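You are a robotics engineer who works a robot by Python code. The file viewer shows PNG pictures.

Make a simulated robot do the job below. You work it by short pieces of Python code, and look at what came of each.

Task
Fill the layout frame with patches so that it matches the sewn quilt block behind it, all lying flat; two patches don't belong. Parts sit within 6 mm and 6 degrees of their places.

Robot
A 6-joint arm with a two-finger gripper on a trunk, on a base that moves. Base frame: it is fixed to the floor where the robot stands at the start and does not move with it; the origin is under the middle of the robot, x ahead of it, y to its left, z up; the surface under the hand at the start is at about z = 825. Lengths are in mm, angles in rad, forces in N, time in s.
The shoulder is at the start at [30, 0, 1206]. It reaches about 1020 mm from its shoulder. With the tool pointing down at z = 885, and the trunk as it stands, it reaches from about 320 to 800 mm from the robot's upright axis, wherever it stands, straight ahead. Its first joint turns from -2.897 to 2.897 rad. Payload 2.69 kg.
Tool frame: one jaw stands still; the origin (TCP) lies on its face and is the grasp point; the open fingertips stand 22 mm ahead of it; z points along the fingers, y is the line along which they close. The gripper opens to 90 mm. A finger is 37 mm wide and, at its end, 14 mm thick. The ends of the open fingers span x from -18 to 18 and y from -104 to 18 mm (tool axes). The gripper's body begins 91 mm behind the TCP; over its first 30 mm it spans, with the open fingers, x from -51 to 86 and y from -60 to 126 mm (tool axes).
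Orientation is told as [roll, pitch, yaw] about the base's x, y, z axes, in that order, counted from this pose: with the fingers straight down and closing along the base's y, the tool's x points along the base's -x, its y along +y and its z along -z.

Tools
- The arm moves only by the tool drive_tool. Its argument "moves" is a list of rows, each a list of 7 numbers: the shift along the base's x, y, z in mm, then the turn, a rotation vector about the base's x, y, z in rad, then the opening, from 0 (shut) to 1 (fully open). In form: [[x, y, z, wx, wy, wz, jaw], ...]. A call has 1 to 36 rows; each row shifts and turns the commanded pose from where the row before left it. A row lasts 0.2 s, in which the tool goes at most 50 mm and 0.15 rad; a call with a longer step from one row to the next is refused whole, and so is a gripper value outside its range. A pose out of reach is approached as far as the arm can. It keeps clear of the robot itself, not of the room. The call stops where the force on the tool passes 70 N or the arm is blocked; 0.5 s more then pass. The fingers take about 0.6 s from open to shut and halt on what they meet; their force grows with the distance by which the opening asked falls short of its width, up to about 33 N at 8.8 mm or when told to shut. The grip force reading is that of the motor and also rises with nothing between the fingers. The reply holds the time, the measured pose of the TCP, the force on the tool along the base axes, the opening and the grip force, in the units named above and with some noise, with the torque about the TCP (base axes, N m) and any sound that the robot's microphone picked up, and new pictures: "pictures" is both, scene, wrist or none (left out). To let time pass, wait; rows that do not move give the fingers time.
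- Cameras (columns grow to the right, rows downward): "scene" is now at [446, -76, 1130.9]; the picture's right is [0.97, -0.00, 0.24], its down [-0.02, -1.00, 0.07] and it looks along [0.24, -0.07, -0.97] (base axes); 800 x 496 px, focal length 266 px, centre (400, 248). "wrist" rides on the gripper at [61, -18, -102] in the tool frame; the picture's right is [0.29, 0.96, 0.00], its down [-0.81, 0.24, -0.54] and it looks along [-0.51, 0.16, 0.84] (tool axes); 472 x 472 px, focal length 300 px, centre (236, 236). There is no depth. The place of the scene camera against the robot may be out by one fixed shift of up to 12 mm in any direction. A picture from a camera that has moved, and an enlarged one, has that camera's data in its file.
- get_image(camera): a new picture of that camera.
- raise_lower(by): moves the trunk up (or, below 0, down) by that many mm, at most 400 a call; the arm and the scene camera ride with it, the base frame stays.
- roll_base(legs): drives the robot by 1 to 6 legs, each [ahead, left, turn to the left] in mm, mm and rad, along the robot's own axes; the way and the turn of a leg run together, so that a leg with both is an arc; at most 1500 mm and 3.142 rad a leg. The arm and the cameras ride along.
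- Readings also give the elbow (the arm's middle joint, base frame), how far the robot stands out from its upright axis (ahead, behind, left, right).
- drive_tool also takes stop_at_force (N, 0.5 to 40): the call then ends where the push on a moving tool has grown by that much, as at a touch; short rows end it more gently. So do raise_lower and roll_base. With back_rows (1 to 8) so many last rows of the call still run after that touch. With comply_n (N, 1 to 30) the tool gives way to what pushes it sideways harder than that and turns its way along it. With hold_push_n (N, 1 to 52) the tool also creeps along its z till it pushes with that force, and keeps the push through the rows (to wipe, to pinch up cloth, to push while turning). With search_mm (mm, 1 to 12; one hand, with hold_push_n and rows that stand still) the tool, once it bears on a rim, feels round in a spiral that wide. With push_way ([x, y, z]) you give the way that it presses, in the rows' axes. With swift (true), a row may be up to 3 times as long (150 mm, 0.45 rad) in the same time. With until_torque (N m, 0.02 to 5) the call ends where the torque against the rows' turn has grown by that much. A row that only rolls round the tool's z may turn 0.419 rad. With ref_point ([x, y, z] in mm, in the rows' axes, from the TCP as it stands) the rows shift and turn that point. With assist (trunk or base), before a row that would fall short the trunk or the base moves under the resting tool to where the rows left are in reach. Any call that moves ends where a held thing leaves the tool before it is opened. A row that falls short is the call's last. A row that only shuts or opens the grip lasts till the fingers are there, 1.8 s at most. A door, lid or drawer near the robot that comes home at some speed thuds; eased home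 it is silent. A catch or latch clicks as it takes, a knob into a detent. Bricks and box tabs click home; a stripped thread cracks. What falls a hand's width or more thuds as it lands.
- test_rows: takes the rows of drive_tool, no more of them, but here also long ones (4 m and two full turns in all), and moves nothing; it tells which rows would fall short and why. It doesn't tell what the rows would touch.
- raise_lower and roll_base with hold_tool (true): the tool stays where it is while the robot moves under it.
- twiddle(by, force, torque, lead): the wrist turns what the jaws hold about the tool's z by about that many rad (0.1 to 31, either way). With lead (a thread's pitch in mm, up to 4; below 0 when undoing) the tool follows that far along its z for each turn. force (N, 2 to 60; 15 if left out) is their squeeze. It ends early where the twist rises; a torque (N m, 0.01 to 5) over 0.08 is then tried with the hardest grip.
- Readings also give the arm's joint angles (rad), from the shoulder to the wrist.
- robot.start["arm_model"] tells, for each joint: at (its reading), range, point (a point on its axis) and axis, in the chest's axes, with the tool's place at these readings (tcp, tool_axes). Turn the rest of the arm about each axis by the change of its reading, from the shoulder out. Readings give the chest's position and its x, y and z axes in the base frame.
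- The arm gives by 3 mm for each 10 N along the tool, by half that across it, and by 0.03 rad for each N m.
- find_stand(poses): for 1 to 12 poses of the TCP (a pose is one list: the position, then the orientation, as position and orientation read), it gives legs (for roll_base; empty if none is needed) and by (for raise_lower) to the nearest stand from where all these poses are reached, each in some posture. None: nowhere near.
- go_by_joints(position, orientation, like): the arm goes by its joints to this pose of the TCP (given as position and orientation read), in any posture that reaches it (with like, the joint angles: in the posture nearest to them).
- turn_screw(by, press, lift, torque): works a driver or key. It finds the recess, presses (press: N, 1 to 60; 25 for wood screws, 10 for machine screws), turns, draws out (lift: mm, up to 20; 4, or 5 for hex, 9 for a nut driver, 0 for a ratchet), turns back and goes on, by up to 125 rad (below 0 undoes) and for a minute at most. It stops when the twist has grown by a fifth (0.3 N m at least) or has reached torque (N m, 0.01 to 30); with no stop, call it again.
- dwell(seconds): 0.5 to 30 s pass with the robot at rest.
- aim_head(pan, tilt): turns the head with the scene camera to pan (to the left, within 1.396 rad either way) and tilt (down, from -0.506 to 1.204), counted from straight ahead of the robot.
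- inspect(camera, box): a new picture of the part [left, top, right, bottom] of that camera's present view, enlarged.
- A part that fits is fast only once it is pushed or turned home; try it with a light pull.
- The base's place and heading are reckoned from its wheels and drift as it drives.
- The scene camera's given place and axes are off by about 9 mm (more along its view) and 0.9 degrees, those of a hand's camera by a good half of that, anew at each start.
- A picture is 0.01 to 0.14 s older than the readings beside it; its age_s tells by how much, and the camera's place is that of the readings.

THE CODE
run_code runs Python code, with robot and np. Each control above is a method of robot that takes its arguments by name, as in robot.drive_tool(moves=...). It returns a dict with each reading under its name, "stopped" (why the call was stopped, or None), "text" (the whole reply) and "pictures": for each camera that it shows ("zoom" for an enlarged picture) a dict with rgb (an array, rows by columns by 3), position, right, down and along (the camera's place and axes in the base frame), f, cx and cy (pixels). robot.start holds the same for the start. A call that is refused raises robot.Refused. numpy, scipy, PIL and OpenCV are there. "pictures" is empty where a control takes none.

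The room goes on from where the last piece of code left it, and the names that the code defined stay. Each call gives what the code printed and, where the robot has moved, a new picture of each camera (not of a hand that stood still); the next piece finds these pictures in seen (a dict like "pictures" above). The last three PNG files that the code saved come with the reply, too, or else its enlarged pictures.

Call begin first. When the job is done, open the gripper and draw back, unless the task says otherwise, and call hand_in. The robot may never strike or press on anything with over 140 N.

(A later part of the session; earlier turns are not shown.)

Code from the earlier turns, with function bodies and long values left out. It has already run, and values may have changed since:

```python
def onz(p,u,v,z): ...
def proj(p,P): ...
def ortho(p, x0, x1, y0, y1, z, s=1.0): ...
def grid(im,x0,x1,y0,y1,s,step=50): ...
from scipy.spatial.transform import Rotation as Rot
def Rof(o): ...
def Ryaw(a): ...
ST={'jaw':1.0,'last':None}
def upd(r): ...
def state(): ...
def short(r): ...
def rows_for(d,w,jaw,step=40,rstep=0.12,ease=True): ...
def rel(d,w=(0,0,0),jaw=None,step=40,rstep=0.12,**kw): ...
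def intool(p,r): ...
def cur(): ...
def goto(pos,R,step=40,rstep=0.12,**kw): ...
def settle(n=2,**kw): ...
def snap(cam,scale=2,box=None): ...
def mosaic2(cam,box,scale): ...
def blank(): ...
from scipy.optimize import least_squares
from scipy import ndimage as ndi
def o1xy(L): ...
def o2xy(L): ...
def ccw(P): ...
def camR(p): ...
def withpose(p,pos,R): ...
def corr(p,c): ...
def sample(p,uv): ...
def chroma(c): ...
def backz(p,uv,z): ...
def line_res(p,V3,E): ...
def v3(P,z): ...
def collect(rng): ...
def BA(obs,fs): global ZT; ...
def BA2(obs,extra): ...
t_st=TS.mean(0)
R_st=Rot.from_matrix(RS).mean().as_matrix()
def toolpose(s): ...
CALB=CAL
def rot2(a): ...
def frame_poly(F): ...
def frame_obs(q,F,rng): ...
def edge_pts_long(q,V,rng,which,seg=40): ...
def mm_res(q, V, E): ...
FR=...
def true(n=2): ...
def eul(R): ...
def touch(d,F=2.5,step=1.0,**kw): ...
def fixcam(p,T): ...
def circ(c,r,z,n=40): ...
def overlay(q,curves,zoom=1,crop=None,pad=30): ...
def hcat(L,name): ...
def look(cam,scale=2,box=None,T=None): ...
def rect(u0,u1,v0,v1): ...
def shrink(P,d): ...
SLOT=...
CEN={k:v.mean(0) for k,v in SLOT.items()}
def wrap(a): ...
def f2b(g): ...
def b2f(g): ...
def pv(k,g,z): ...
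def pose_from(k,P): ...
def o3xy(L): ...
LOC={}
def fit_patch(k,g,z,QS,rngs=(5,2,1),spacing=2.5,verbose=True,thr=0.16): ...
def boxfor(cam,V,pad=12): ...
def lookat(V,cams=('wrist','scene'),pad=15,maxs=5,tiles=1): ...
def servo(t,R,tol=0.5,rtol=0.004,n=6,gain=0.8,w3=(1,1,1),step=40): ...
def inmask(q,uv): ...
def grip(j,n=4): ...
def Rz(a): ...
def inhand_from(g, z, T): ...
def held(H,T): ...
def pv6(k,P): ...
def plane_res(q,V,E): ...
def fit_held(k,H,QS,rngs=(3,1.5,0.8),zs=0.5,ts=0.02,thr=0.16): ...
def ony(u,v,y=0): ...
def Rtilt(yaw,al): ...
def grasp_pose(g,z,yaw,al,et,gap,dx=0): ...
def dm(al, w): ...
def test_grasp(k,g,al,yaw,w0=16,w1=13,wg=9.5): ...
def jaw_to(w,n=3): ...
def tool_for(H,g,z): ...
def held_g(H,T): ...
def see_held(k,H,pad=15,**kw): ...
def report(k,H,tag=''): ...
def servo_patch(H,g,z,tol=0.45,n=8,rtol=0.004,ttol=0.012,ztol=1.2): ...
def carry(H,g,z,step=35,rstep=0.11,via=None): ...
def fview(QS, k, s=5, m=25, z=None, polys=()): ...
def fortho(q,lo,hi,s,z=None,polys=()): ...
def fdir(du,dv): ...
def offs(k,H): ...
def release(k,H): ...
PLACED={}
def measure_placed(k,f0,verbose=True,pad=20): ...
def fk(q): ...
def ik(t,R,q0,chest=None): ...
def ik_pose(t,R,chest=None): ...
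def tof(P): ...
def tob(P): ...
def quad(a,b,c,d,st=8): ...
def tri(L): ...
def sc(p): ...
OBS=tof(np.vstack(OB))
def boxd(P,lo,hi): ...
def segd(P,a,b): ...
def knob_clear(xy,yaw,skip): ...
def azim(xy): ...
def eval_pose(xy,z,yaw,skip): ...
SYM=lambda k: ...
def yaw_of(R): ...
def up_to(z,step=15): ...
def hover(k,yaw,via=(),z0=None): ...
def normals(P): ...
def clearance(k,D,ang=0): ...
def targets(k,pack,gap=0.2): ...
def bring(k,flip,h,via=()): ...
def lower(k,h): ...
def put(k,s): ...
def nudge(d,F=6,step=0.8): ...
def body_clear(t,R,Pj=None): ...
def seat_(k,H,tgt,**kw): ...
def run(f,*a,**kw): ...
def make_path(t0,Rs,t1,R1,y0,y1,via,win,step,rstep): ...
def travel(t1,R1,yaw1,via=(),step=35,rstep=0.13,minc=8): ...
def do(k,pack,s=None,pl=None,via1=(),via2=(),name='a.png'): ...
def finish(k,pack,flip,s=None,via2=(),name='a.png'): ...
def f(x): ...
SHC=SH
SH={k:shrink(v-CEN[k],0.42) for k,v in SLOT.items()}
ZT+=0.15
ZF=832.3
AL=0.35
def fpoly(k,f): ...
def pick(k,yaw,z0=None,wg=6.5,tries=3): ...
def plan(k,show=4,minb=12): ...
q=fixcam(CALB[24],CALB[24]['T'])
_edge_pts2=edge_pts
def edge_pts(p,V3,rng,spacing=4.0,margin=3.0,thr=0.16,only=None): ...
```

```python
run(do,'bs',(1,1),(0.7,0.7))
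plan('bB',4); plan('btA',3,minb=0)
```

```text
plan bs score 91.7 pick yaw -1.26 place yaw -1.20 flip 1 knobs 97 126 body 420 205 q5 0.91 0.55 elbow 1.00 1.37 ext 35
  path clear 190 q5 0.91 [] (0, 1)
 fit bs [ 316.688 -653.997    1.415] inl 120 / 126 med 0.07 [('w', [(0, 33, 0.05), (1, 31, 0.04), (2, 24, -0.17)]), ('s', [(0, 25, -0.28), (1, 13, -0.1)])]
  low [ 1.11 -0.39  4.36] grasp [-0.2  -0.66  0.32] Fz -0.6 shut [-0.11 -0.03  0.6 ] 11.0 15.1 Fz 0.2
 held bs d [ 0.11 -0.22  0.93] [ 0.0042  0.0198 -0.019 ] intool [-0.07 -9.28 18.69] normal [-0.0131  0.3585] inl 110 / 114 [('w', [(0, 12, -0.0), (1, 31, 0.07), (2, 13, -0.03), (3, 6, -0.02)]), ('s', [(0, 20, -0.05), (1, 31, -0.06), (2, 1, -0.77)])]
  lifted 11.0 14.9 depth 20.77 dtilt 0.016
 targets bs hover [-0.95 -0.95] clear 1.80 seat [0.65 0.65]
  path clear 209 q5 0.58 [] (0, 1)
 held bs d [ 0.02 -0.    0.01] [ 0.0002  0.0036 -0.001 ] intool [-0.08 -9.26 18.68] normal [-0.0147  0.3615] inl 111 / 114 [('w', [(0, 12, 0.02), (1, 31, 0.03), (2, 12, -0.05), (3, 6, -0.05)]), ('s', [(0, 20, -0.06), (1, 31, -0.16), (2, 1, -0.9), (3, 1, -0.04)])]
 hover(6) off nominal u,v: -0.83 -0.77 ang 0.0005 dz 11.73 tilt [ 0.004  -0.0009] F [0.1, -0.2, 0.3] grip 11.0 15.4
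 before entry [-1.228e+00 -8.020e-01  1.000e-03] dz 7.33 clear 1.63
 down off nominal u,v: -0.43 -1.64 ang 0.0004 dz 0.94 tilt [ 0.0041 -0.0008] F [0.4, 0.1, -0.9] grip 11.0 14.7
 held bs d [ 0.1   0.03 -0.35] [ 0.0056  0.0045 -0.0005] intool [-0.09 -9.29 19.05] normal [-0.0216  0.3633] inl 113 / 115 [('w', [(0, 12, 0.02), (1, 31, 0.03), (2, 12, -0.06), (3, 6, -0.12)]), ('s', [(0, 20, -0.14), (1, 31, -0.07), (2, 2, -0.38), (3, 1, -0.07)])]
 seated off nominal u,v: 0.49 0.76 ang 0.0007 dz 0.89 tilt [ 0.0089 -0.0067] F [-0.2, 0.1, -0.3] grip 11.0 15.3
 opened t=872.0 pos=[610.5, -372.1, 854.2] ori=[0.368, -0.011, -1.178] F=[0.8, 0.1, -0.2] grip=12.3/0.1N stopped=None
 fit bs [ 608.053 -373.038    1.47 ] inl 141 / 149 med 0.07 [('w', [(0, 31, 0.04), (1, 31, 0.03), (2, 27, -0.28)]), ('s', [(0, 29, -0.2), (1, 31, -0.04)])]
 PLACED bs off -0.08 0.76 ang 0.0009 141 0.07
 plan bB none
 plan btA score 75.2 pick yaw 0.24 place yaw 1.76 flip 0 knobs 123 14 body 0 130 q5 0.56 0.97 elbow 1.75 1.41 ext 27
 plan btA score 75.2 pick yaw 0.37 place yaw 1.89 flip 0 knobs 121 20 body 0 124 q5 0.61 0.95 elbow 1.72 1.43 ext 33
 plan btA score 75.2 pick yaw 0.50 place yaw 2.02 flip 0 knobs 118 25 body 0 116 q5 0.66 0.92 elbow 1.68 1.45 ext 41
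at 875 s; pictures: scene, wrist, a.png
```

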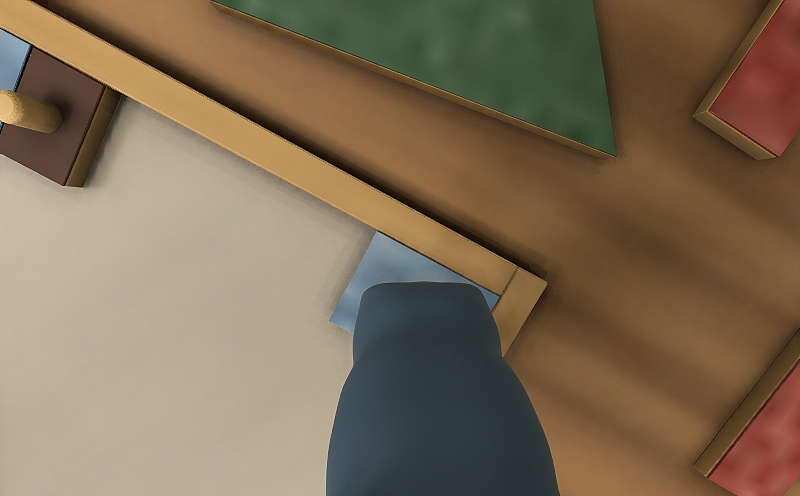

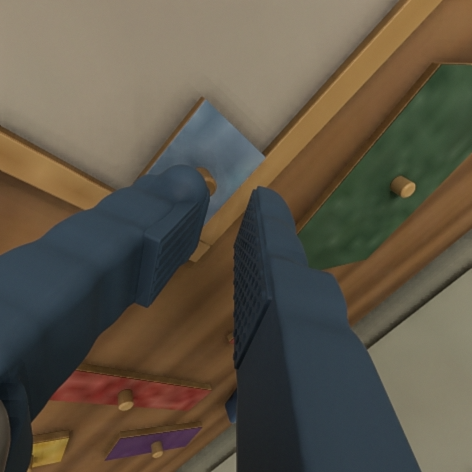

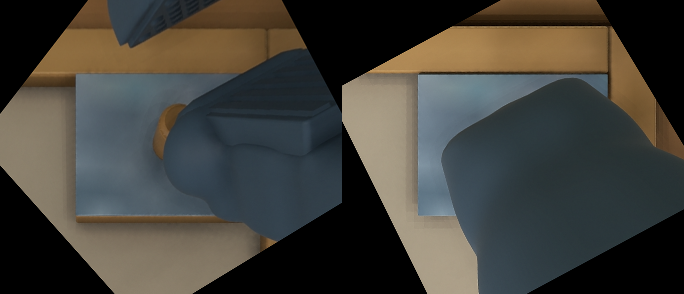

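```python
g=f2b(LOC['btA']); print(g, np.round(pv('btA',g,0)[:,:2]))
def push_pose(g,yaw,gam,al,back=3.0,clr=2.0):
    R=Ryaw(yaw)@Rot.from_euler('y',gam).as_matrix()@Rot.from_euler('x',-al).as_matrix()
    C=np.array([[x,y,22] for x in (-18.5,18.5) for y in (0,14)])@R.T
    tip=np.r_[g[:2],0]+Ryaw(yaw)[:,1]*(6+back+11*max(0,np.tan(al))); t=tip-22*R[:,2]; t[2]=ZT+clr-C[:,2].min()
    return t,R
for yaw in (0,-0.2,-0.4):
  for gam in (-0.3,-0.2,0.2):
    for al in (0.0,0.2):
        t,R=push_pose(g,yaw,gam,al); q,ok,P=ik_pose(t,R); d=-Ryaw(yaw)[:,1]
        print(yaw,gam,al,ok,'q5 %.2f'%q[4],[round(body_clear(t+o,R,P)) for o in (np.array([0,0,40]),0*d,d*30,d*95)],'axis',np.round(R[:,2],2))
blank()
```

```text
[552.06035151 131.21351043   3.09007924] [[576. 193.]
 [509. 102.]
 [571.  99.]]
0 -0.3 0.0 True q5 -0.10 [28, 28, 26, 31] axis [ 0.3   0.   -0.96]
0 -0.3 0.2 True q5 -0.18 [26, 24, 24, 33] axis [ 0.29  0.2  -0.94]
0 -0.2 0.0 True q5 0.13 [21, 19, 19, 19] axis [ 0.2   0.   -0.98]
0 -0.2 0.2 True q5 0.16 [24, 20, 22, 26] axis [ 0.19  0.2  -0.96]
0 0.2 0.0 True q5 0.73 [-4, -24, -3, -3] axis [-0.2   0.   -0.98]
0 0.2 0.2 True q5 0.70 [0, 0, 0, 0] axis [-0.19  0.2  -0.96]
-0.2 -0.3 0.0 True q5 0.15 [23, 26, 26, 27] axis [ 0.29 -0.06 -0.96]
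-0.2 -0.3 0.2 True q5 -0.16 [27, 29, 30, 38] axis [ 0.32  0.14 -0.94]
-0.2 -0.2 0.0 True q5 0.17 [8, 11, 11, 12] axis [ 0.19 -0.04 -0.98]
-0.2 -0.2 0.2 True q5 0.10 [10, 13, 13, 24] axis [ 0.23  0.16 -0.96]
-0.2 0.2 0.0 True q5 0.72 [0, -17, 0, 0] axis [-0.19  0.04 -0.98]
-0.2 0.2 0.2 True q5 0.65 [0, 0, 0, 6] axis [-0.15  0.23 -0.96]
-0.4 -0.3 0.0 True q5 0.22 [8, 15, 15, 20] axis [ 0.27 -0.12 -0.96]
-0.4 -0.3 0.2 True q5 -0.15 [10, 17, 17, 35] axis [ 0.34  0.07 -0.94]
-0.4 -0.2 0.0 True q5 0.23 [0, 0, 0, 6] axis [ 0.18 -0.08 -0.98]
-0.4 -0.2 0.2 True q5 -0.05 [0, 1, 1, 25] axis [ 0.26  0.11 -0.96]
-0.4 0.2 0.0 True q5 0.70 [0, -11, 0, 0] axis [-0.18  0.08 -0.98]
-0.4 0.2 0.2 True q5 0.58 [0, 0, 0, 14] axis [-0.1   0.26 -0.96]
at 875 s; pictures: x.png
```

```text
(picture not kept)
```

```python
up_to(930); t,R=true()
travel([500,-230,1130],Ryaw(-0.1),-0.1)
r=upd(robot.raise_lower(by=-130)); print(r['text'])
def outer_pts(q,V,rng,which,spacing=5):
    out=[]
    for i in which:
        A,B=V[i],V[(i+1)%4]; L=np.linalg.norm(B-A); t=(B-A)/L; nn=np.cross(t,[0,0,1])
        P=A+np.arange(4,L-4,spacing)[:,None]*t; d=P-q['position']; P=P[(d@q['along']>40)&(-d[:,2]/np.linalg.norm(d,axis=1)>0.5)]
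        for p in P:
            uv=proj(q,p); H,W=q['rgb'].shape[:2]
            if not(8<uv[0]<W-8 and 8<uv[1]<H-8): continue
            pxmm=np.linalg.norm(proj(q,p+nn)-uv); ds=0.3/pxmm; s=np.arange(-rng-2/pxmm,rng+2/pxmm,ds)
            c=sum(sample(q,proj(q,p+s[:,None]*nn+dt*t))[0] for dt in (-1,0,1))/3
            g=-ndi.gaussian_filter1d(c[:,0]+c[:,1],2.5,order=1)/0.3; m=np.argmax(g[4:-4])+4
            if g[m]<8 or m in (4,len(g)-5): continue
            ci=c[max(0,m-12)]
            if not(ci[0]>ci[1]>ci[2] and 0.68<ci[1]/ci[0]<0.88 and 0.3<ci[2]/ci[0]<0.62): continue
            se=s[m]+ds*0.5*(g[m-1]-g[m+1])/(g[m-1]-2*g[m]+g[m+1]-1e-9); out.append((i,*proj(q,p+se*nn)))
    E=np.array(out).reshape(-1,3)
    return E[~inmask(q,E[:,1:3])] if len(E) else E
def outer_obs(QS,F,rng):
    ob=[]; P=frame_poly(F); N=normals(P)
    for q in QS:
        side=((q['position'][:2]-P)*N).sum(1)/(q['position'][2]-F[6])
        E=outer_pts(q,v3(P,F[6]),rng,np.where(side<-0.05)[0])
        if len(E): ob.append((q,E))
    return ob
QS0=[fixcam(p,p['T']) for p in CALB]
for q in QS0: q['gw']=90
FO=np.r_[FR[:3],FR[3]+30,FR[4]+30,FR[5],FR[6]]
for rng in (3,1.2):
    ob=outer_obs(QS0,FO,rng)
    f=lambda x:np.concatenate([mm_res(q,v3(frame_poly(np.r_[x[:5],0,0]),x[5]),E) for q,E in ob])
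    s=least_squares(f,FO[[0,1,2,3,4,6]],loss='cauchy',f_scale=0.15,x_scale=[1,1,.005,1,1,1]); FO[[0,1,2,3,4,6]]=s.x; print(np.round(s.x,4),len(s.fun),np.median(np.abs(s.fun)))
print(FR)
```

```text
path clear 207 q5 0.63 [] (0, 1)
time: 883.4
position: [500.2, -230.1, 999.7]
orientation: [-0.002, -0.004, -0.1]
ft_force: [-0.3, 0.3, -1.4]
ft_torque: [0.0, 0.0, 0.0]
grip_width: 16.4
grasp_force: 0.1
joint angles: [0.456, 0.408, 0.0, 1.813, 0.002, 0.913, -0.358]
elbow: [210.6, -87.3, 1435.6]
trunk travel left (down, up): [-147.0, 393.0]
robot x, y, heading: [-1.6, 1.9, 0.0]
stands out: [560.0, 270.0, 270.0, 291.0]
chest position: [3.0, -0.8, 1079.1]
chest axes: [[1.0, 0.0, -0.0027], [0.0, 1.0, 0.0011], [0.0027, -0.0011, 1.0]]
head pan, tilt: [0.0, 0.452]
[ 5.009573e+02 -2.334745e+02 -1.021000e-01  3.204132e+02  3.524660e+02
  8.311001e+02] 1707 0.07318743238492331
[ 5.009575e+02 -2.334773e+02 -1.021000e-01  3.204197e+02  3.524739e+02
  8.310910e+02] 1704 0.07309401269873561
[ 5.00954229e+02 -2.33484638e+02 -1.02039396e-01  2.89344440e+02
  3.21313042e+02  8.25050000e+02  8.31105068e+02]
at 883 s; pictures: scene, wrist
```

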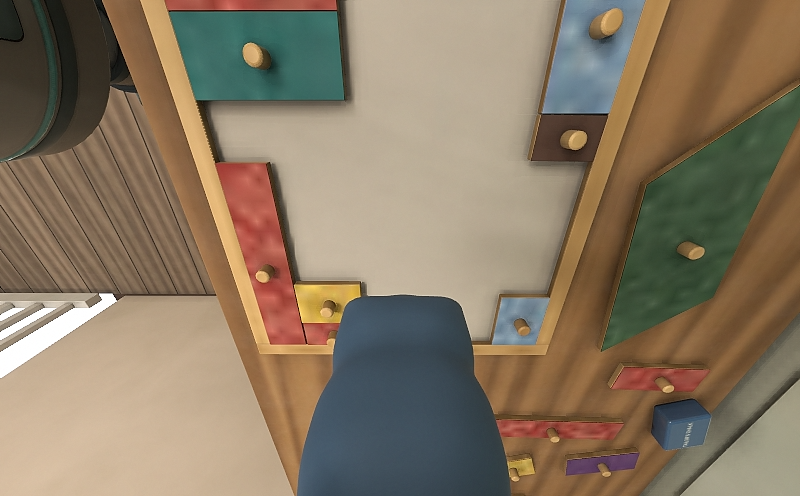

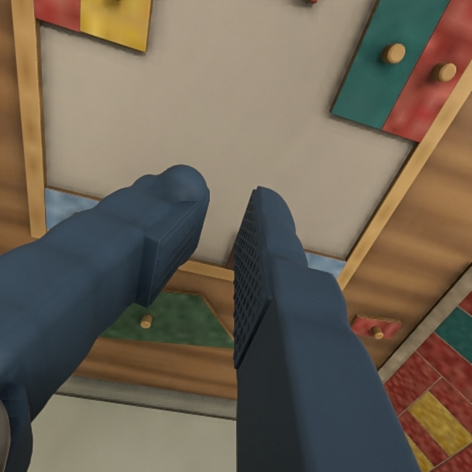

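```python
def fit_frame(QS,rngs=(12,5,2,1),update=True):
    global ZT,ZF
    x=np.r_[FO[:3],0.]
    mk=lambda x:np.r_[x[:3],FO[3:5],FO[5:7]+x[3]]
    for rng in rngs:
        ob=outer_obs(QS,mk(x),rng)
        f=lambda x:np.concatenate([mm_res(q,v3(frame_poly(mk(x)),mk(x)[6]),E) for q,E in ob]+[[0.3*x[3]]])
        s=least_squares(f,x,loss='cauchy',f_scale=max(0.15,rng/8),x_scale=[1,1,.005,1]); x=s.x
    print(' frame',np.round(x,4),'change',np.round(x[:3]-FO[:3],4),'n',len(s.fun),'med %.2f'%np.median(np.abs(s.fun)),[(q['cam'][0],[(int(e),int((E[:,0]==e).sum()),round(float(np.median(mm_res(q,v3(frame_poly(mk(x)),mk(x)[6]),E)[E[:,0]==e])),2)) for e in np.unique(E[:,0])]) for q,E in ob])
    if update:
        if len(s.fun)<100 or np.median(np.abs(s.fun))>0.3: raise RuntimeError('frame fit poor')
        FO[:3]=x[:3]; FR[:3]=x[:3]
        if update=='z': FO[5:7]+=x[3]; FR[5:7]+=x[3]; ZT+=x[3]; ZF+=x[3]
    return x
def cam_over(u,v,h,yaw,al=0.35):
    R=Rtilt(yaw,al); c=np.r_[f2b([u,v,0])[:2],ZF+h]; return c+R@R_st.T@t_st,R
def survey(update=True,name='s.png',rngs=(12,5,2,1),uv=(262,144),h=300,dyaw=0,patches=True):
    up_to(900); yaw=FR[2]+dyaw; t,R=cam_over(*uv,h,yaw); travel(t,R,yaw); true(4)
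    QS=lookat(v3(frame_poly(FO),FO[6]),cams=('scene',),pad=14,tiles=2); ST['SQ']=QS
    fit_frame(QS,rngs,update)
    if patches:
        out=[]
        for k in PLACED:
            g,n,med=fit_patch(k,f2b(PLACED[k]),ZF,QS,rngs=(1.5,0.9,0.6),verbose=False); f=b2f(g)
            if n>30: PLACED[k]=f
            out.append('%s %.2f %.2f %.3f (%d)'%(k,f[0]-CEN[k][0],f[1]-CEN[k][1],wrap(2*f[2])/2,n))
        print('; '.join(out))
    fortho(QS[0],[-22,-22],[342,310],2.6).save(name)
run(survey,update=False)
```

```text
path clear 288 q5 0.91 [] (0, 1)
 frame [ 5.010522e+02 -2.334559e+02 -1.024000e-01  1.750000e-02] change [ 0.0946  0.0214 -0.0003] n 177 med 0.03 [('s', [(0, 63, -0.0), (1, 57, 0.0), (3, 56, -0.01)])]
no edges rmA
rmA -0.91 -0.57 -0.001 (0); teal -1.16 -0.72 0.000 (84); rlB 0.44 -0.91 -0.000 (138); rsA 0.52 0.15 -0.000 (105); yA 1.13 -0.80 0.002 (144); bA -0.84 0.55 0.002 (68); brA -0.54 0.37 -0.013 (111); bs -0.08 0.60 -0.000 (140)
at 888 s; pictures: scene, wrist, s.png
```

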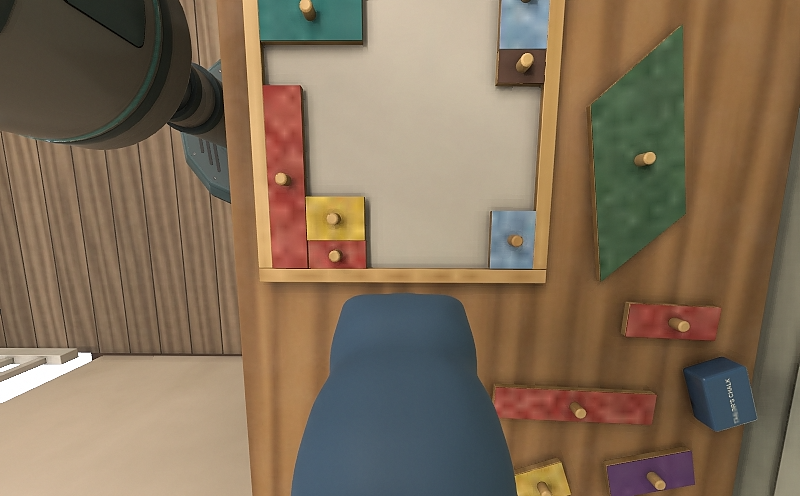

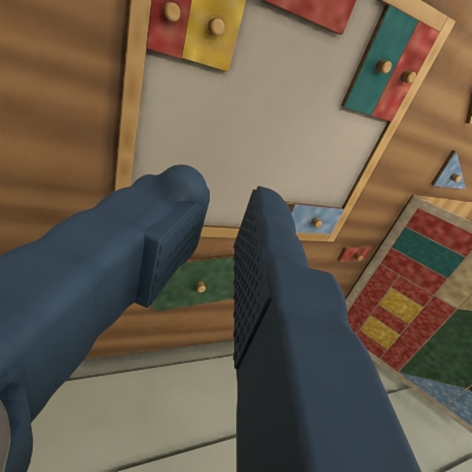

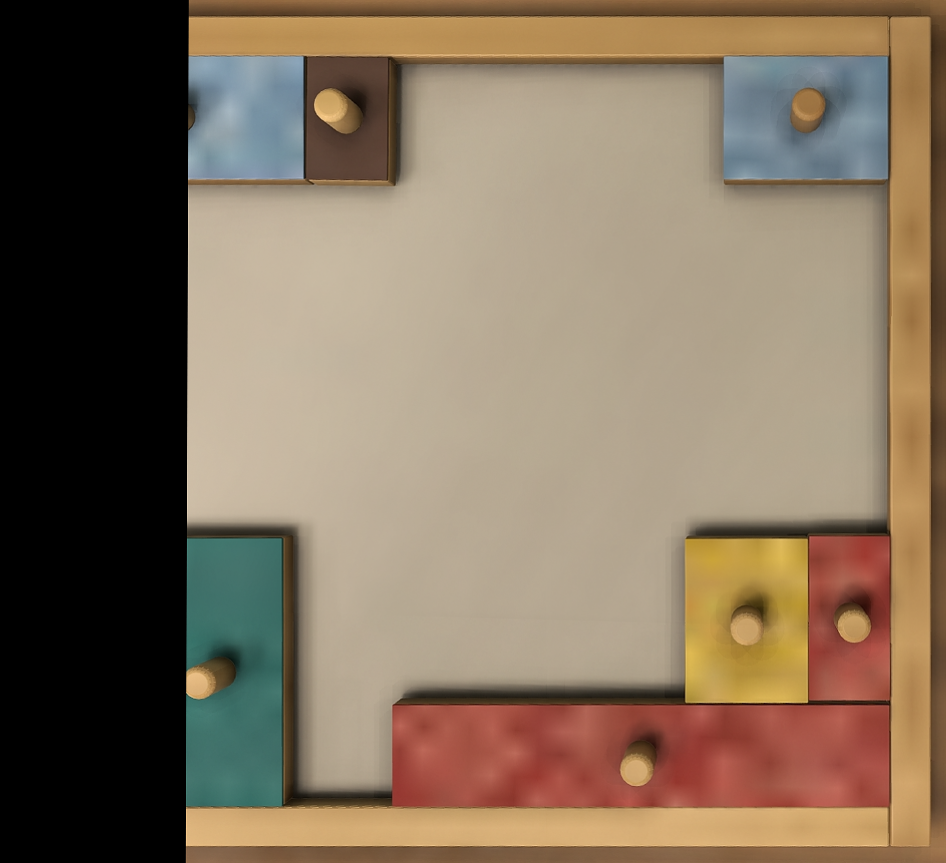

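```python
g=f2b(LOC['btA'])
for yaw in (0,-0.1,-0.2):
  for gam in (-0.35,-0.3):
    for al in (0.1,0.2):
        t,R=push_pose(g,yaw,gam,al); q,ok,P=ik_pose(t,R); d=-Ryaw(yaw)[:,1]
        print(yaw,gam,al,ok,'q5 %.2f'%q[4],[round(body_clear(t+o,R,ik_pose(t+o,R)[2])) for o in (np.array([0,0,40]),0*d,d*30,d*95)])
yaw=-0.15; t,R=push_pose(g,yaw,-0.33,0.15); ST['jaw']=30/90
def go1():
    travel(t+[-40,-130,60],R,yaw); travel(t+[0,0,30],R,yaw)
    QS=lookat(pv('btA',g,ZT),pad=30); g2,n,med=fit_patch('btA',g,ZT,QS); LOC['btA']=b2f(g2); blank()
run(go1)
```

```text
0 -0.35 0.1 True q5 0.08 [28, 28, 26, 33]
0 -0.35 0.2 True q5 0.13 [26, 26, 24, 34]
0 -0.3 0.1 True q5 0.16 [27, 26, 25, 32]
0 -0.3 0.2 True q5 0.18 [26, 24, 24, 33]
-0.1 -0.35 0.1 True q5 0.09 [30, 31, 31, 39]
-0.1 -0.35 0.2 True q5 0.08 [29, 30, 30, 40]
-0.1 -0.3 0.1 True q5 0.16 [30, 30, 30, 34]
-0.1 -0.3 0.2 True q5 0.14 [28, 29, 29, 39]
-0.2 -0.35 0.1 True q5 0.12 [31, 33, 34, 38]
-0.2 -0.35 0.2 True q5 0.04 [31, 32, 34, 45]
-0.2 -0.3 0.1 True q5 0.17 [25, 27, 28, 32]
-0.2 -0.3 0.2 True q5 0.11 [27, 29, 30, 38]
  path clear 90 q5 0.20 [[571.0, -211.0, 991.0]] (0.8, 1)
FAILED: no clear path 30 0.15
at 894 s; pictures: scene, wrist, x.png
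```

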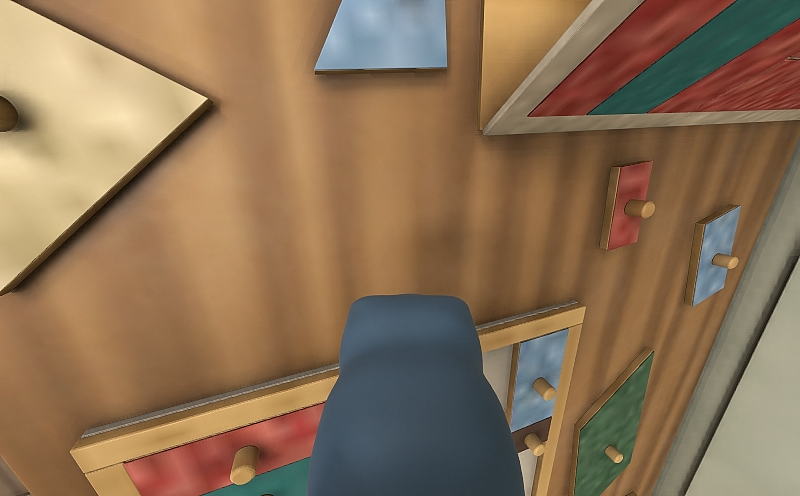

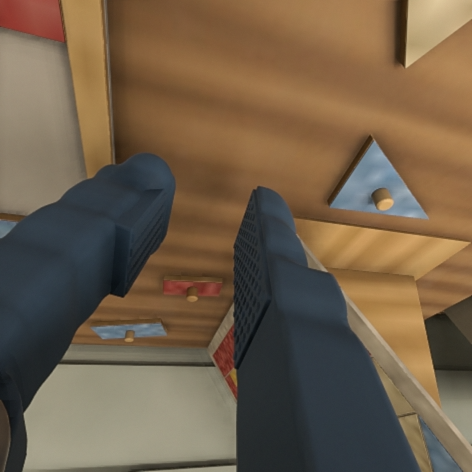

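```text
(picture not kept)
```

```python
yaw=-0.03; PP=(yaw,-0.24,0.05); t,R=push_pose(g,*PP); d=-Ryaw(yaw)[:,1]
print([(round(body_clear(t+o,R,ik_pose(t+o,R)[2])),round(ik_pose(t+o,R)[0][4],2)) for o in (np.array([0,0,30]),0*d,d*30,d*95)])
def go1():
    travel(t+[-15,-90,30],R,yaw); r=rel(t+[0,0,22]-ST['T'][0],step=8,stop_at_force=5); true()
    QS=lookat(pv('btA',g,ZT),pad=30); g2,n,med=fit_patch('btA',g,ZT,QS); LOC['btA']=b2f(g2); blank(); print(short(ST['last']))
run(go1)
```

```text
[(25, np.float64(0.34)), (24, np.float64(0.27)), (25, np.float64(0.25)), (26, np.float64(0.24))]
  path clear 39 q5 0.20 [] (0, 1)
 fit btA [552.055 131.189   3.091] inl 145 / 174 med 0.08 [('w', [(0, 59, 0.08), (1, 21, 0.09), (2, 24, 0.08)]), ('s', [(0, 37, 0.07), (2, 33, 0.03)])]
t=902.5 pos=[547.5, 137.1, 878.2] ori=[0.047, -0.239, -0.034] F=[-0.1, 0.3, -0.1] grip=30.3/0.0N stopped=None
at 903 s; pictures: scene, wrist, x.png
```

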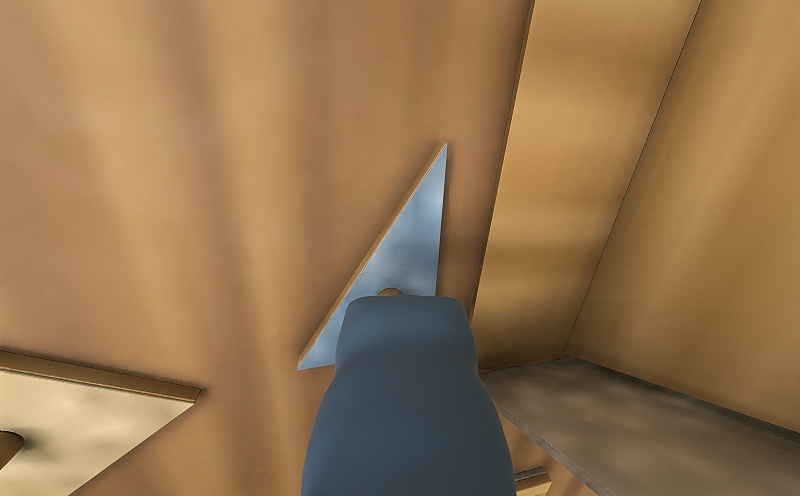

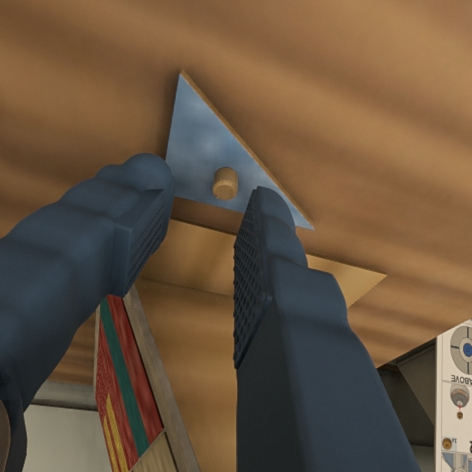

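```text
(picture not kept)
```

```python
def go2():
    g=f2b(LOC['btA']); t,R=push_pose(g,*PP); t=t+[0,1,0]
    o=servo(t+[0,0,16],R,n=3,tol=0.9,rtol=0.01); r=nudge(t-o[0],F=4,step=1.5); print(short(r),np.round(true()[0]-t,1))
    if r['stopped']: return
    d=np.array([-16,-112,0.]); r=nudge(d,F=5,step=4); print(short(r))
    t2,_=true(); nudge([0,3,0],F=5); rel([0,0,30],step=10); true()
    g0=g+np.r_[(t2-t)[:2]+[0,4.5],0]
    QS=lookat(pv('btA',g0,ZT),pad=40); g2,n,med=fit_patch('btA',g0,ZT,QS,rngs=(12,8,5,2,1)); LOC['btA']=b2f(g2); plan('btA',3); blank()
run(go2)
```

```text
t=906.6 pos=[548.6, 140.6, 855.8] ori=[0.048, -0.24, -0.033] F=[1.2, -0.3, 0.8] grip=30.3/0.1N stopped=None [ 0.8 -0.1  0.9]
t=913.3 pos=[531.5, 25.8, 855.9] ori=[0.05, -0.24, -0.033] F=[-0.9, -0.5, 0.1] grip=30.3/0.0N stopped=None
 fit btA [547.372  20.624   3.081] inl 135 / 148 med 0.07 [('w', [(0, 35, 0.1), (1, 17, 0.09), (2, 21, 0.21)]), ('s', [(0, 40, -0.02), (2, 35, -0.01)])]
 plan btA score 89.1 pick yaw 0.56 place yaw 2.09 flip 0 knobs 120 27 body 46 113 q5 0.89 1.07 elbow 1.75 1.52 ext 49
 plan btA score 89.0 pick yaw 0.69 place yaw 2.22 flip 0 knobs 117 30 body 47 108 q5 0.93 1.04 elbow 1.72 1.55 ext 46
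 plan btA score 88.8 pick yaw 0.43 place yaw 1.96 flip 0 knobs 123 22 body 45 120 q5 0.85 1.10 elbow 1.78 1.50 ext 37
at 917 s; pictures: scene, wrist, x.png
```

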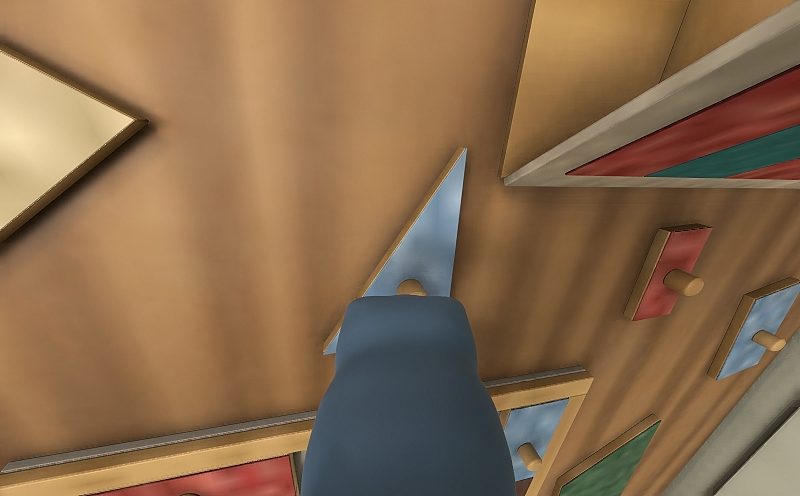

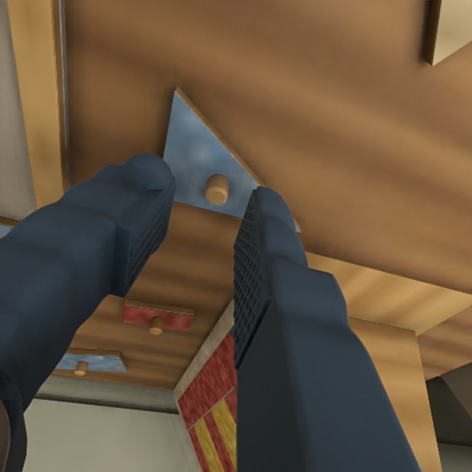

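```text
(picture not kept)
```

```python
run(do,'btA',(-1,1),(-0.7,1.0))
```

```text
plan btA score 89.1 pick yaw 0.56 place yaw 2.09 flip 0 knobs 120 27 body 46 113 q5 0.89 1.07 elbow 1.75 1.52 ext 49
  path clear 44 q5 0.32 [] (0, 1)
 fit btA [547.36  20.73   3.08] inl 159 / 162 med 0.03 [('w', [(0, 48, 0.02), (1, 34, -0.03), (2, 15, 0.01)]), ('s', [(0, 42, -0.06), (1, 3, 0.1), (2, 20, -0.0)])]
  low [-1.13 -0.93  2.82] grasp [ 0.08 -0.28  0.09] Fz 0.1 shut [ 0.68 -0.28  0.14] 10.7 15.8 Fz 0.4
 held btA d [-0.13 -0.05  0.25] [-0.0118 -0.0097  0.0096] intool [-0.51 -9.43 18.86] normal [2.000e-04 3.599e-01] inl 98 / 110 [('w', [(0, 20, 0.01), (1, 21, -0.02), (2, 10, 0.0)]), ('s', [(0, 33, -0.07), (1, 4, -0.03), (2, 22, -0.01)])]
  lifted 10.7 15.9 depth 20.99 dtilt 0.014
 targets btA hover [ 1.   -0.75] clear 1.81 seat [-0.6   0.85]
  path clear 26 q5 0.98 [] (0, 1)
 held btA d [-0.34  0.16 -0.38] [-0.0053  0.0049  0.0004] intool [-0.81 -9.36 19.29] normal [-0.002   0.3535] inl 86 / 97 [('w', [(0, 20, -0.0), (1, 21, 0.07), (2, 10, -0.04)]), ('s', [(0, 26, 0.02), (2, 20, 0.01)])]
 hover(2) off nominal u,v: 1.16 -0.73 ang 0.0010 dz 11.98 tilt [0.0043 0.0048] F [0.2, 0.1, 0.2] grip 10.7 15.6
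 before entry [ 2.736e+00 -3.730e-01  1.000e-03] dz 8.78 clear 1.45
 down off nominal u,v: 1.71 -0.18 ang 0.0009 dz 0.18 tilt [0.0043 0.0048] F [0.3, 0.2, -0.7] grip 10.7 15.1
 held btA d [ 0.11 -0.07  0.02] [ 0.0005  0.001  -0.0023] intool [-0.7  -9.41 19.26] normal [-0.0011  0.353 ] inl 95 / 99 [('w', [(0, 20, -0.0), (1, 21, 0.01), (2, 11, 0.29)]), ('s', [(0, 27, -0.01), (2, 20, -0.05)])]
 seated off nominal u,v: -0.78 1.09 ang -0.0015 dz 0.88 tilt [0.0053 0.0052] F [0.8, -2.8, 0.1] grip 10.7 16.0
 opened t=959.2 pos=[578.1, -103.0, 855.7] ori=[0.366, -0.001, 2.08] F=[-0.2, -1.1, 0.1] grip=13.1/0.0N stopped=None
 fit btA [ 579.81  -101.325   -1.673] inl 153 / 153 med 0.06 [('w', [(0, 53, -0.01), (1, 34, -0.04), (2, 16, -0.19)]), ('s', [(0, 32, -0.07), (2, 18, -0.17)])]
 PLACED btA off -0.84 0.98 ang 0.0003 153 0.06
at 962 s; pictures: scene, wrist, a.png
```

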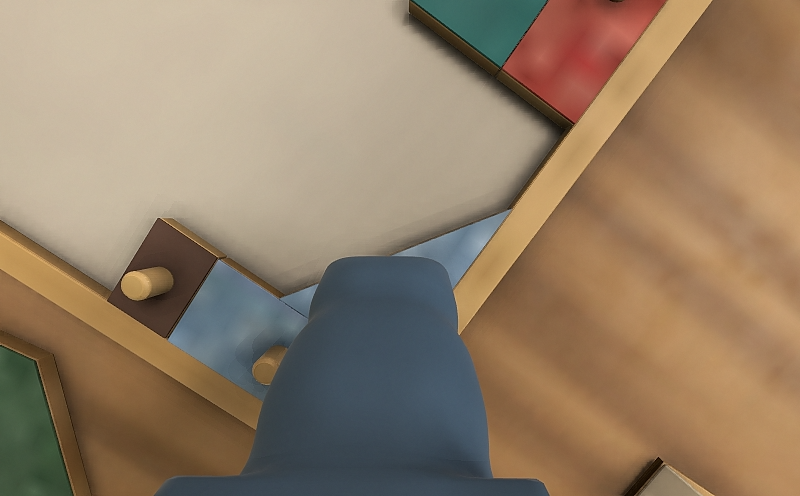

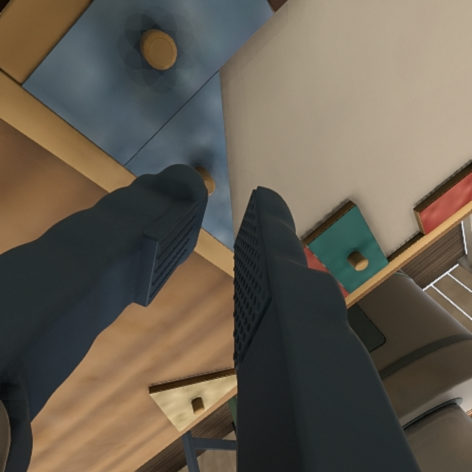

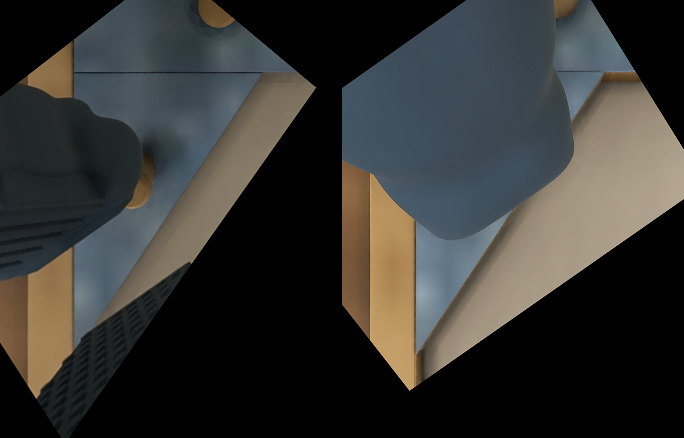

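```python
import copy
def plan_at(k,xy,z=None,show=1):
    keepst=ST['last']; r=dict(keepst); c=list(r['chest position']); c[0]=xy[0]+4; c[1]=xy[1]; 
    if z: c[2]=z
    r['chest position']=c; ST['last']=r
    try: print(xy,c[2],end=''); return plan(k,show)
    finally: ST['last']=keepst
for xy in ((80,300),(80,380),(90,450)): plan_at('rsB',xy)
for xy in ((50,0),(70,-100),(60,-200),(45,-330)): plan_at('bB',xy)
print(ST['last']['chest position']); blank()
```

```text
(80, 300) 1078.3 plan rsB score 69.5 pick yaw -1.81 place yaw 1.19 flip 0 knobs 304 13 body 35 332 q5 0.47 1.36 elbow 1.46 0.95 ext 16
(80, 380) 1078.3 plan rsB score 67.1 pick yaw -2.58 place yaw -2.71 flip 1 knobs 294 4 body 26 283 q5 0.74 0.52 elbow 1.30 1.34 ext 31
(90, 450) 1078.3 plan rsB score 71.1 pick yaw -2.67 place yaw -2.81 flip 1 knobs 294 6 body 28 281 q5 0.74 0.69 elbow 1.30 1.01 ext 35
(50, 0) 1078.3 plan bB score 82.0 pick yaw -0.23 place yaw -0.51 flip 1 knobs 125 29 body 25 221 q5 1.26 0.82 elbow 0.60 1.61 ext 26
(70, -100) 1078.3 plan bB score 83.9 pick yaw -0.24 place yaw -0.52 flip 1 knobs 125 29 body 25 221 q5 1.06 0.66 elbow 0.93 1.86 ext 26
(60, -200) 1078.3 plan bB score 83.8 pick yaw -0.24 place yaw -0.52 flip 1 knobs 125 28 body 24 221 q5 1.04 0.56 elbow 0.86 1.95 ext 26
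(45, -330) 1078.3 plan bB score 79.2 pick yaw -0.22 place yaw -0.50 flip 1 knobs 125 29 body 26 222 q5 1.18 0.48 elbow 0.49 1.95 ext 26
[3.4, 0.3, 1078.3]
at 962 s; pictures: x.png
```

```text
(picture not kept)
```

```python
def go3():
    up_to(900); travel([400,-120,1020],Ryaw(-0.1),-0.1)
    r=upd(robot.roll_base(legs=[[80,330,0]])); print(r['text']); blank()
run(go3)
```

```text
path clear 132 q5 0.84 [] (0, 1)
time: 971.0
position: [479.4, 213.7, 1020.9]
orientation: [0.0, -0.002, -0.087]
ft_force: [0.6, 0.1, -0.6]
ft_torque: [0.0, 0.0, -0.02]
grip_width: 17.2
grasp_force: 0.1
joint angles: [0.314, 0.099, 0.0, 2.199, 0.0, 0.84, -0.218]
elbow: [184.0, 308.5, 1479.5]
trunk travel left (down, up): [-148.0, 392.0]
robot x, y, heading: [78.7, 331.5, 0.008]
stands out: [457.0, 270.0, 270.0, 270.0]
chest position: [80.0, 329.0, 1079.5]
chest axes: [[1.0, 0.0092, -0.0018], [-0.0092, 1.0, 0.001], [0.0018, -0.001, 1.0]]
head pan, tilt: [0.0, 0.452]
at 971 s; pictures: scene, wrist, x.png
```

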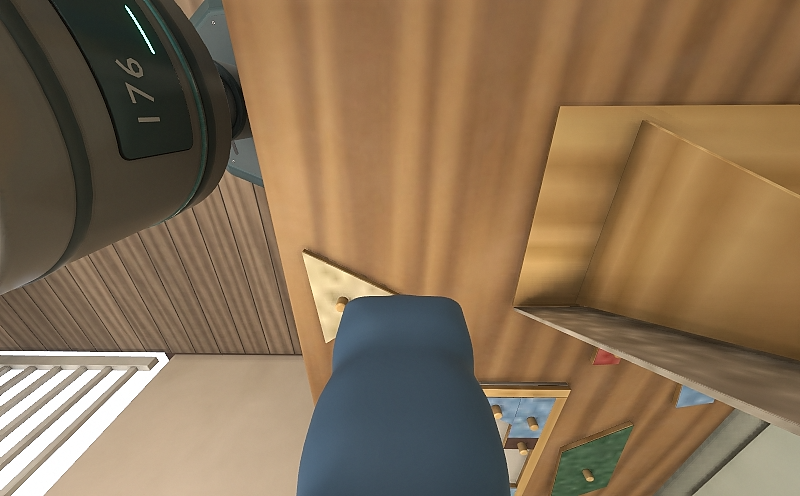

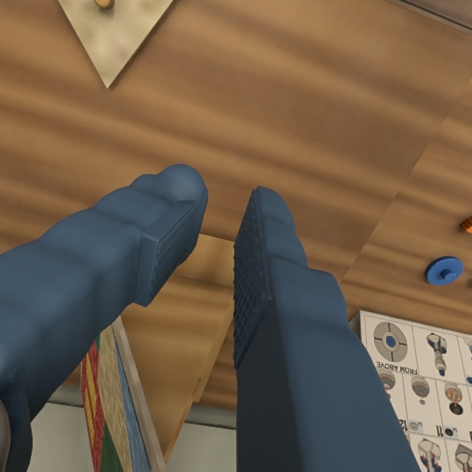

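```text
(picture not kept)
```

```python
def survey(update=True,name='s.png',rngs=(12,5,2,1),uv=(258,144),h=370,dyaw=0,patches=True,al=0.35):
    up_to(900); yaw=FR[2]+dyaw; t,R=cam_over(*uv,h,yaw,al); travel(t,R,yaw); true(4)
    QS=lookat(v3(frame_poly(FO),FO[6]),cams=('scene',),pad=20,tiles=2); ST['SQ']=QS
    fit_frame(QS,rngs,update)
    if patches:
        out=[]
        for k in PLACED:
            g,n,med=fit_patch(k,f2b(PLACED[k]),ZF,QS,rngs=(1.5,0.9,0.6),verbose=False); f=b2f(g)
            if n>30 and patches!='show': PLACED[k]=f
            out.append('%s %.2f %.2f %.3f (%d)'%(k,f[0]-CEN[k][0],f[1]-CEN[k][1],wrap(2*f[2])/2,n))
        print('; '.join(out))
    fortho(QS[0],[-22,-22],[342,310],2.2).save(name); return True
run(survey,uv=(120,130),h=310,al=0.0,patches='show'); plan('rsB',5)
```

```text
path clear 70 q5 0.84 [] (0, 1)
 frame [ 5.027245e+02 -2.334358e+02 -9.740000e-02  4.100000e-03] change [1.767  0.0415 0.0047] n 182 med 0.02 [('s', [(0, 63, 0.0), (1, 59, 0.0), (3, 59, 0.0)])]
rmA -0.71 -0.74 0.000 (57); teal -0.93 -0.86 0.001 (144); rlB 0.82 -0.98 -0.000 (118); rsA 0.98 0.12 0.000 (97); yA 1.29 -0.85 0.003 (128); bA -0.70 0.54 -0.000 (84); brA -0.54 0.17 -0.013 (100); bs -0.02 0.46 0.000 (139); btA -0.81 1.09 -0.000 (39)
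 plan rsB score 68.2 pick yaw -1.85 place yaw 1.16 flip 0 knobs 305 12 body 34 311 q5 0.48 1.49 elbow 1.44 0.71 ext 16
 plan rsB score 68.2 pick yaw -1.72 place yaw 1.29 flip 0 knobs 301 14 body 30 311 q5 0.46 1.44 elbow 1.45 0.77 ext 16
 plan rsB score 65.6 pick yaw -1.59 place yaw 1.42 flip 0 knobs 295 14 body 21 310 q5 0.45 1.38 elbow 1.45 0.84 ext 16
 plan rsB score 65.0 pick yaw -1.98 place yaw 1.03 flip 0 knobs 304 10 body 29 312 q5 0.52 1.54 elbow 1.42 0.65 ext 17
 plan rsB score 62.7 pick yaw -2.50 place yaw -2.64 flip 1 knobs 295 3 body 26 285 q5 0.74 0.42 elbow 1.30 1.53 ext 28
at 978 s; pictures: scene, wrist, s.png
```

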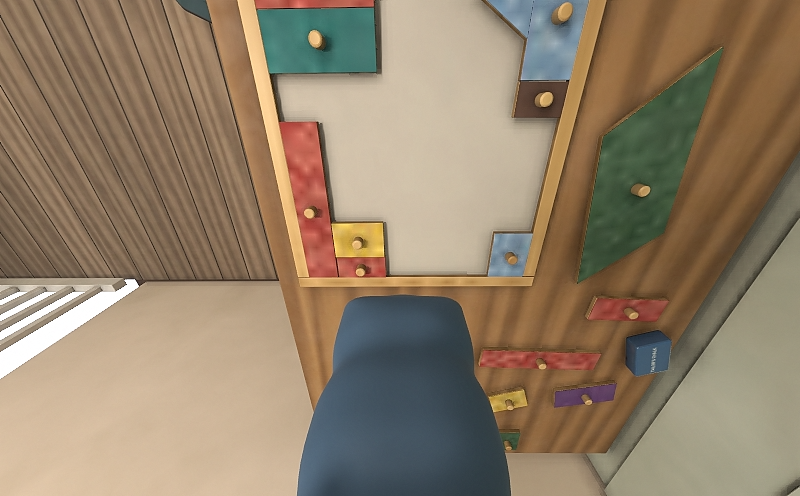

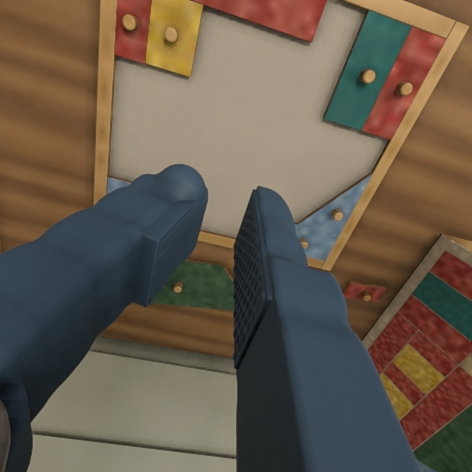

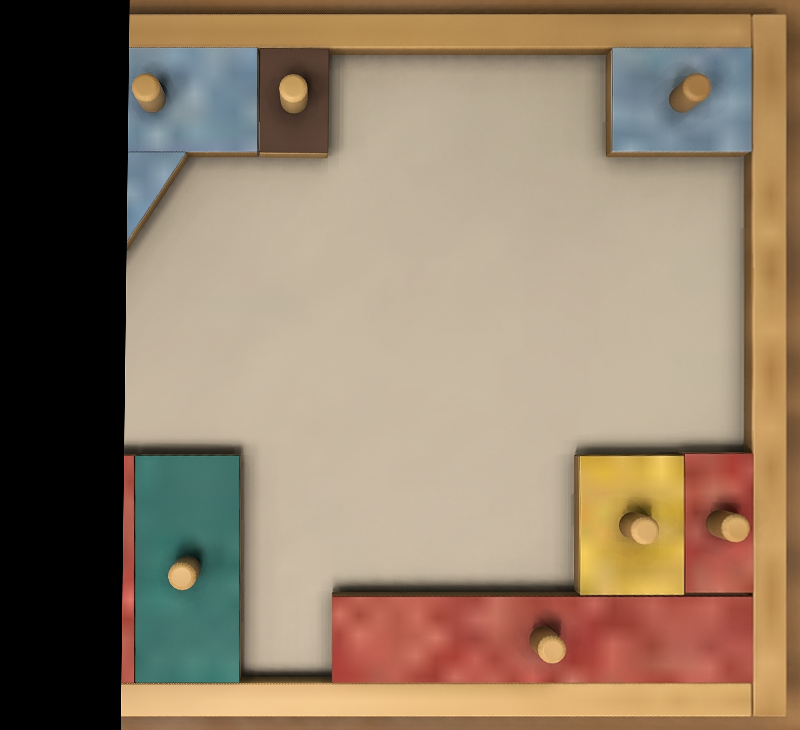

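```python
def go4():
    yaw=-1.85; travel([450,150,1000],Ryaw(-0.6),-0.6); travel([520,400,1000],Rtilt(yaw,0.6),yaw); true(4)
    q=look('scene',1.5); O=tob(OBS)[::3]; O=O[(O-q['position'])@q['along']>30]
    overlay(q,[(O,(255,0,255),1)],crop=[0,0,1200,744]).save('a.png')
    g=f2b(LOC['rsB']); g2,n,med=fit_patch('rsB',g,ZT,lookat(pv('rsB',g,ZT),cams=('scene',),pad=20),rngs=(9,5,2))
run(go4)
```

```text
path clear 41 q5 0.78 [] (0, 1)
FAILED: no clear path 0 0.02
at 983 s; pictures: scene, wrist, x.png
```

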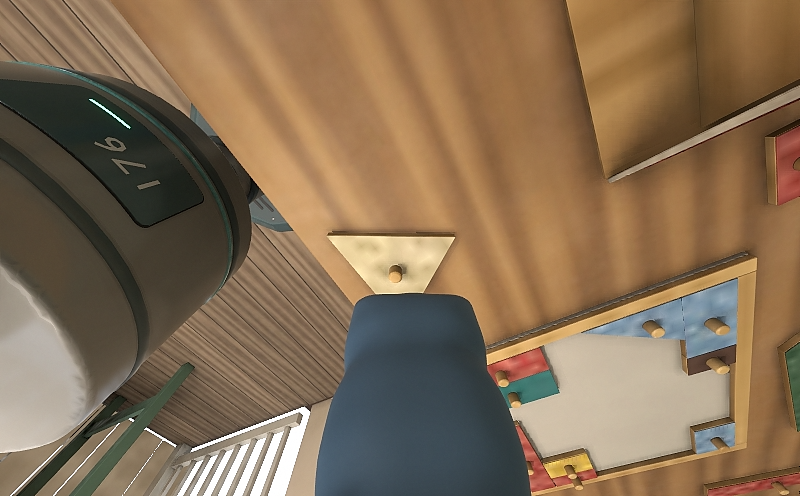

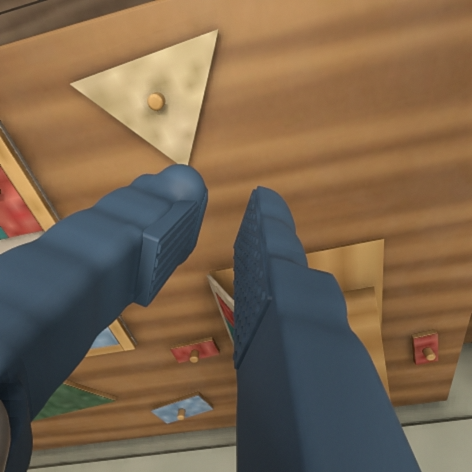

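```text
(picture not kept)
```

```python
def go4():
    travel([440,370,1000],Ryaw(-0.3),-0.3); travel([600,410,1020],Ryaw(-0.1),-0.1); true(4)
    L=[]
    for cam,s_ in (('scene',1.2),('wrist',1.3)):
        q=look(cam,s_); O=tob(OBS)[::5]; O=O[(O-q['position'])@q['along']>30]
        L.append(overlay(q,[(O,(255,0,255),1)],crop=[0,0,q['rgb'].shape[1],q['rgb'].shape[0]]))
    hcat(L,'a.png')
    g=f2b(LOC['rsB']); g2,n,med=fit_patch('rsB',g,ZT,lookat(pv('rsB',g,ZT),pad=20),rngs=(9,5,2)); print(g)
run(go4)
```

```text
path clear 41 q5 0.75 [] (0, 1)
  path clear 92 q5 0.76 [] (0, 1)
 fit rsB [818.149 311.501   1.606] inl 135 / 142 med 0.06 [('s', [(0, 23, 0.02), (1, 48, -0.09), (2, 23, 0.03), (3, 48, -0.07)])]
[821.62811553 314.83407192   1.60923242]
at 991 s; pictures: scene, wrist, a.png
```

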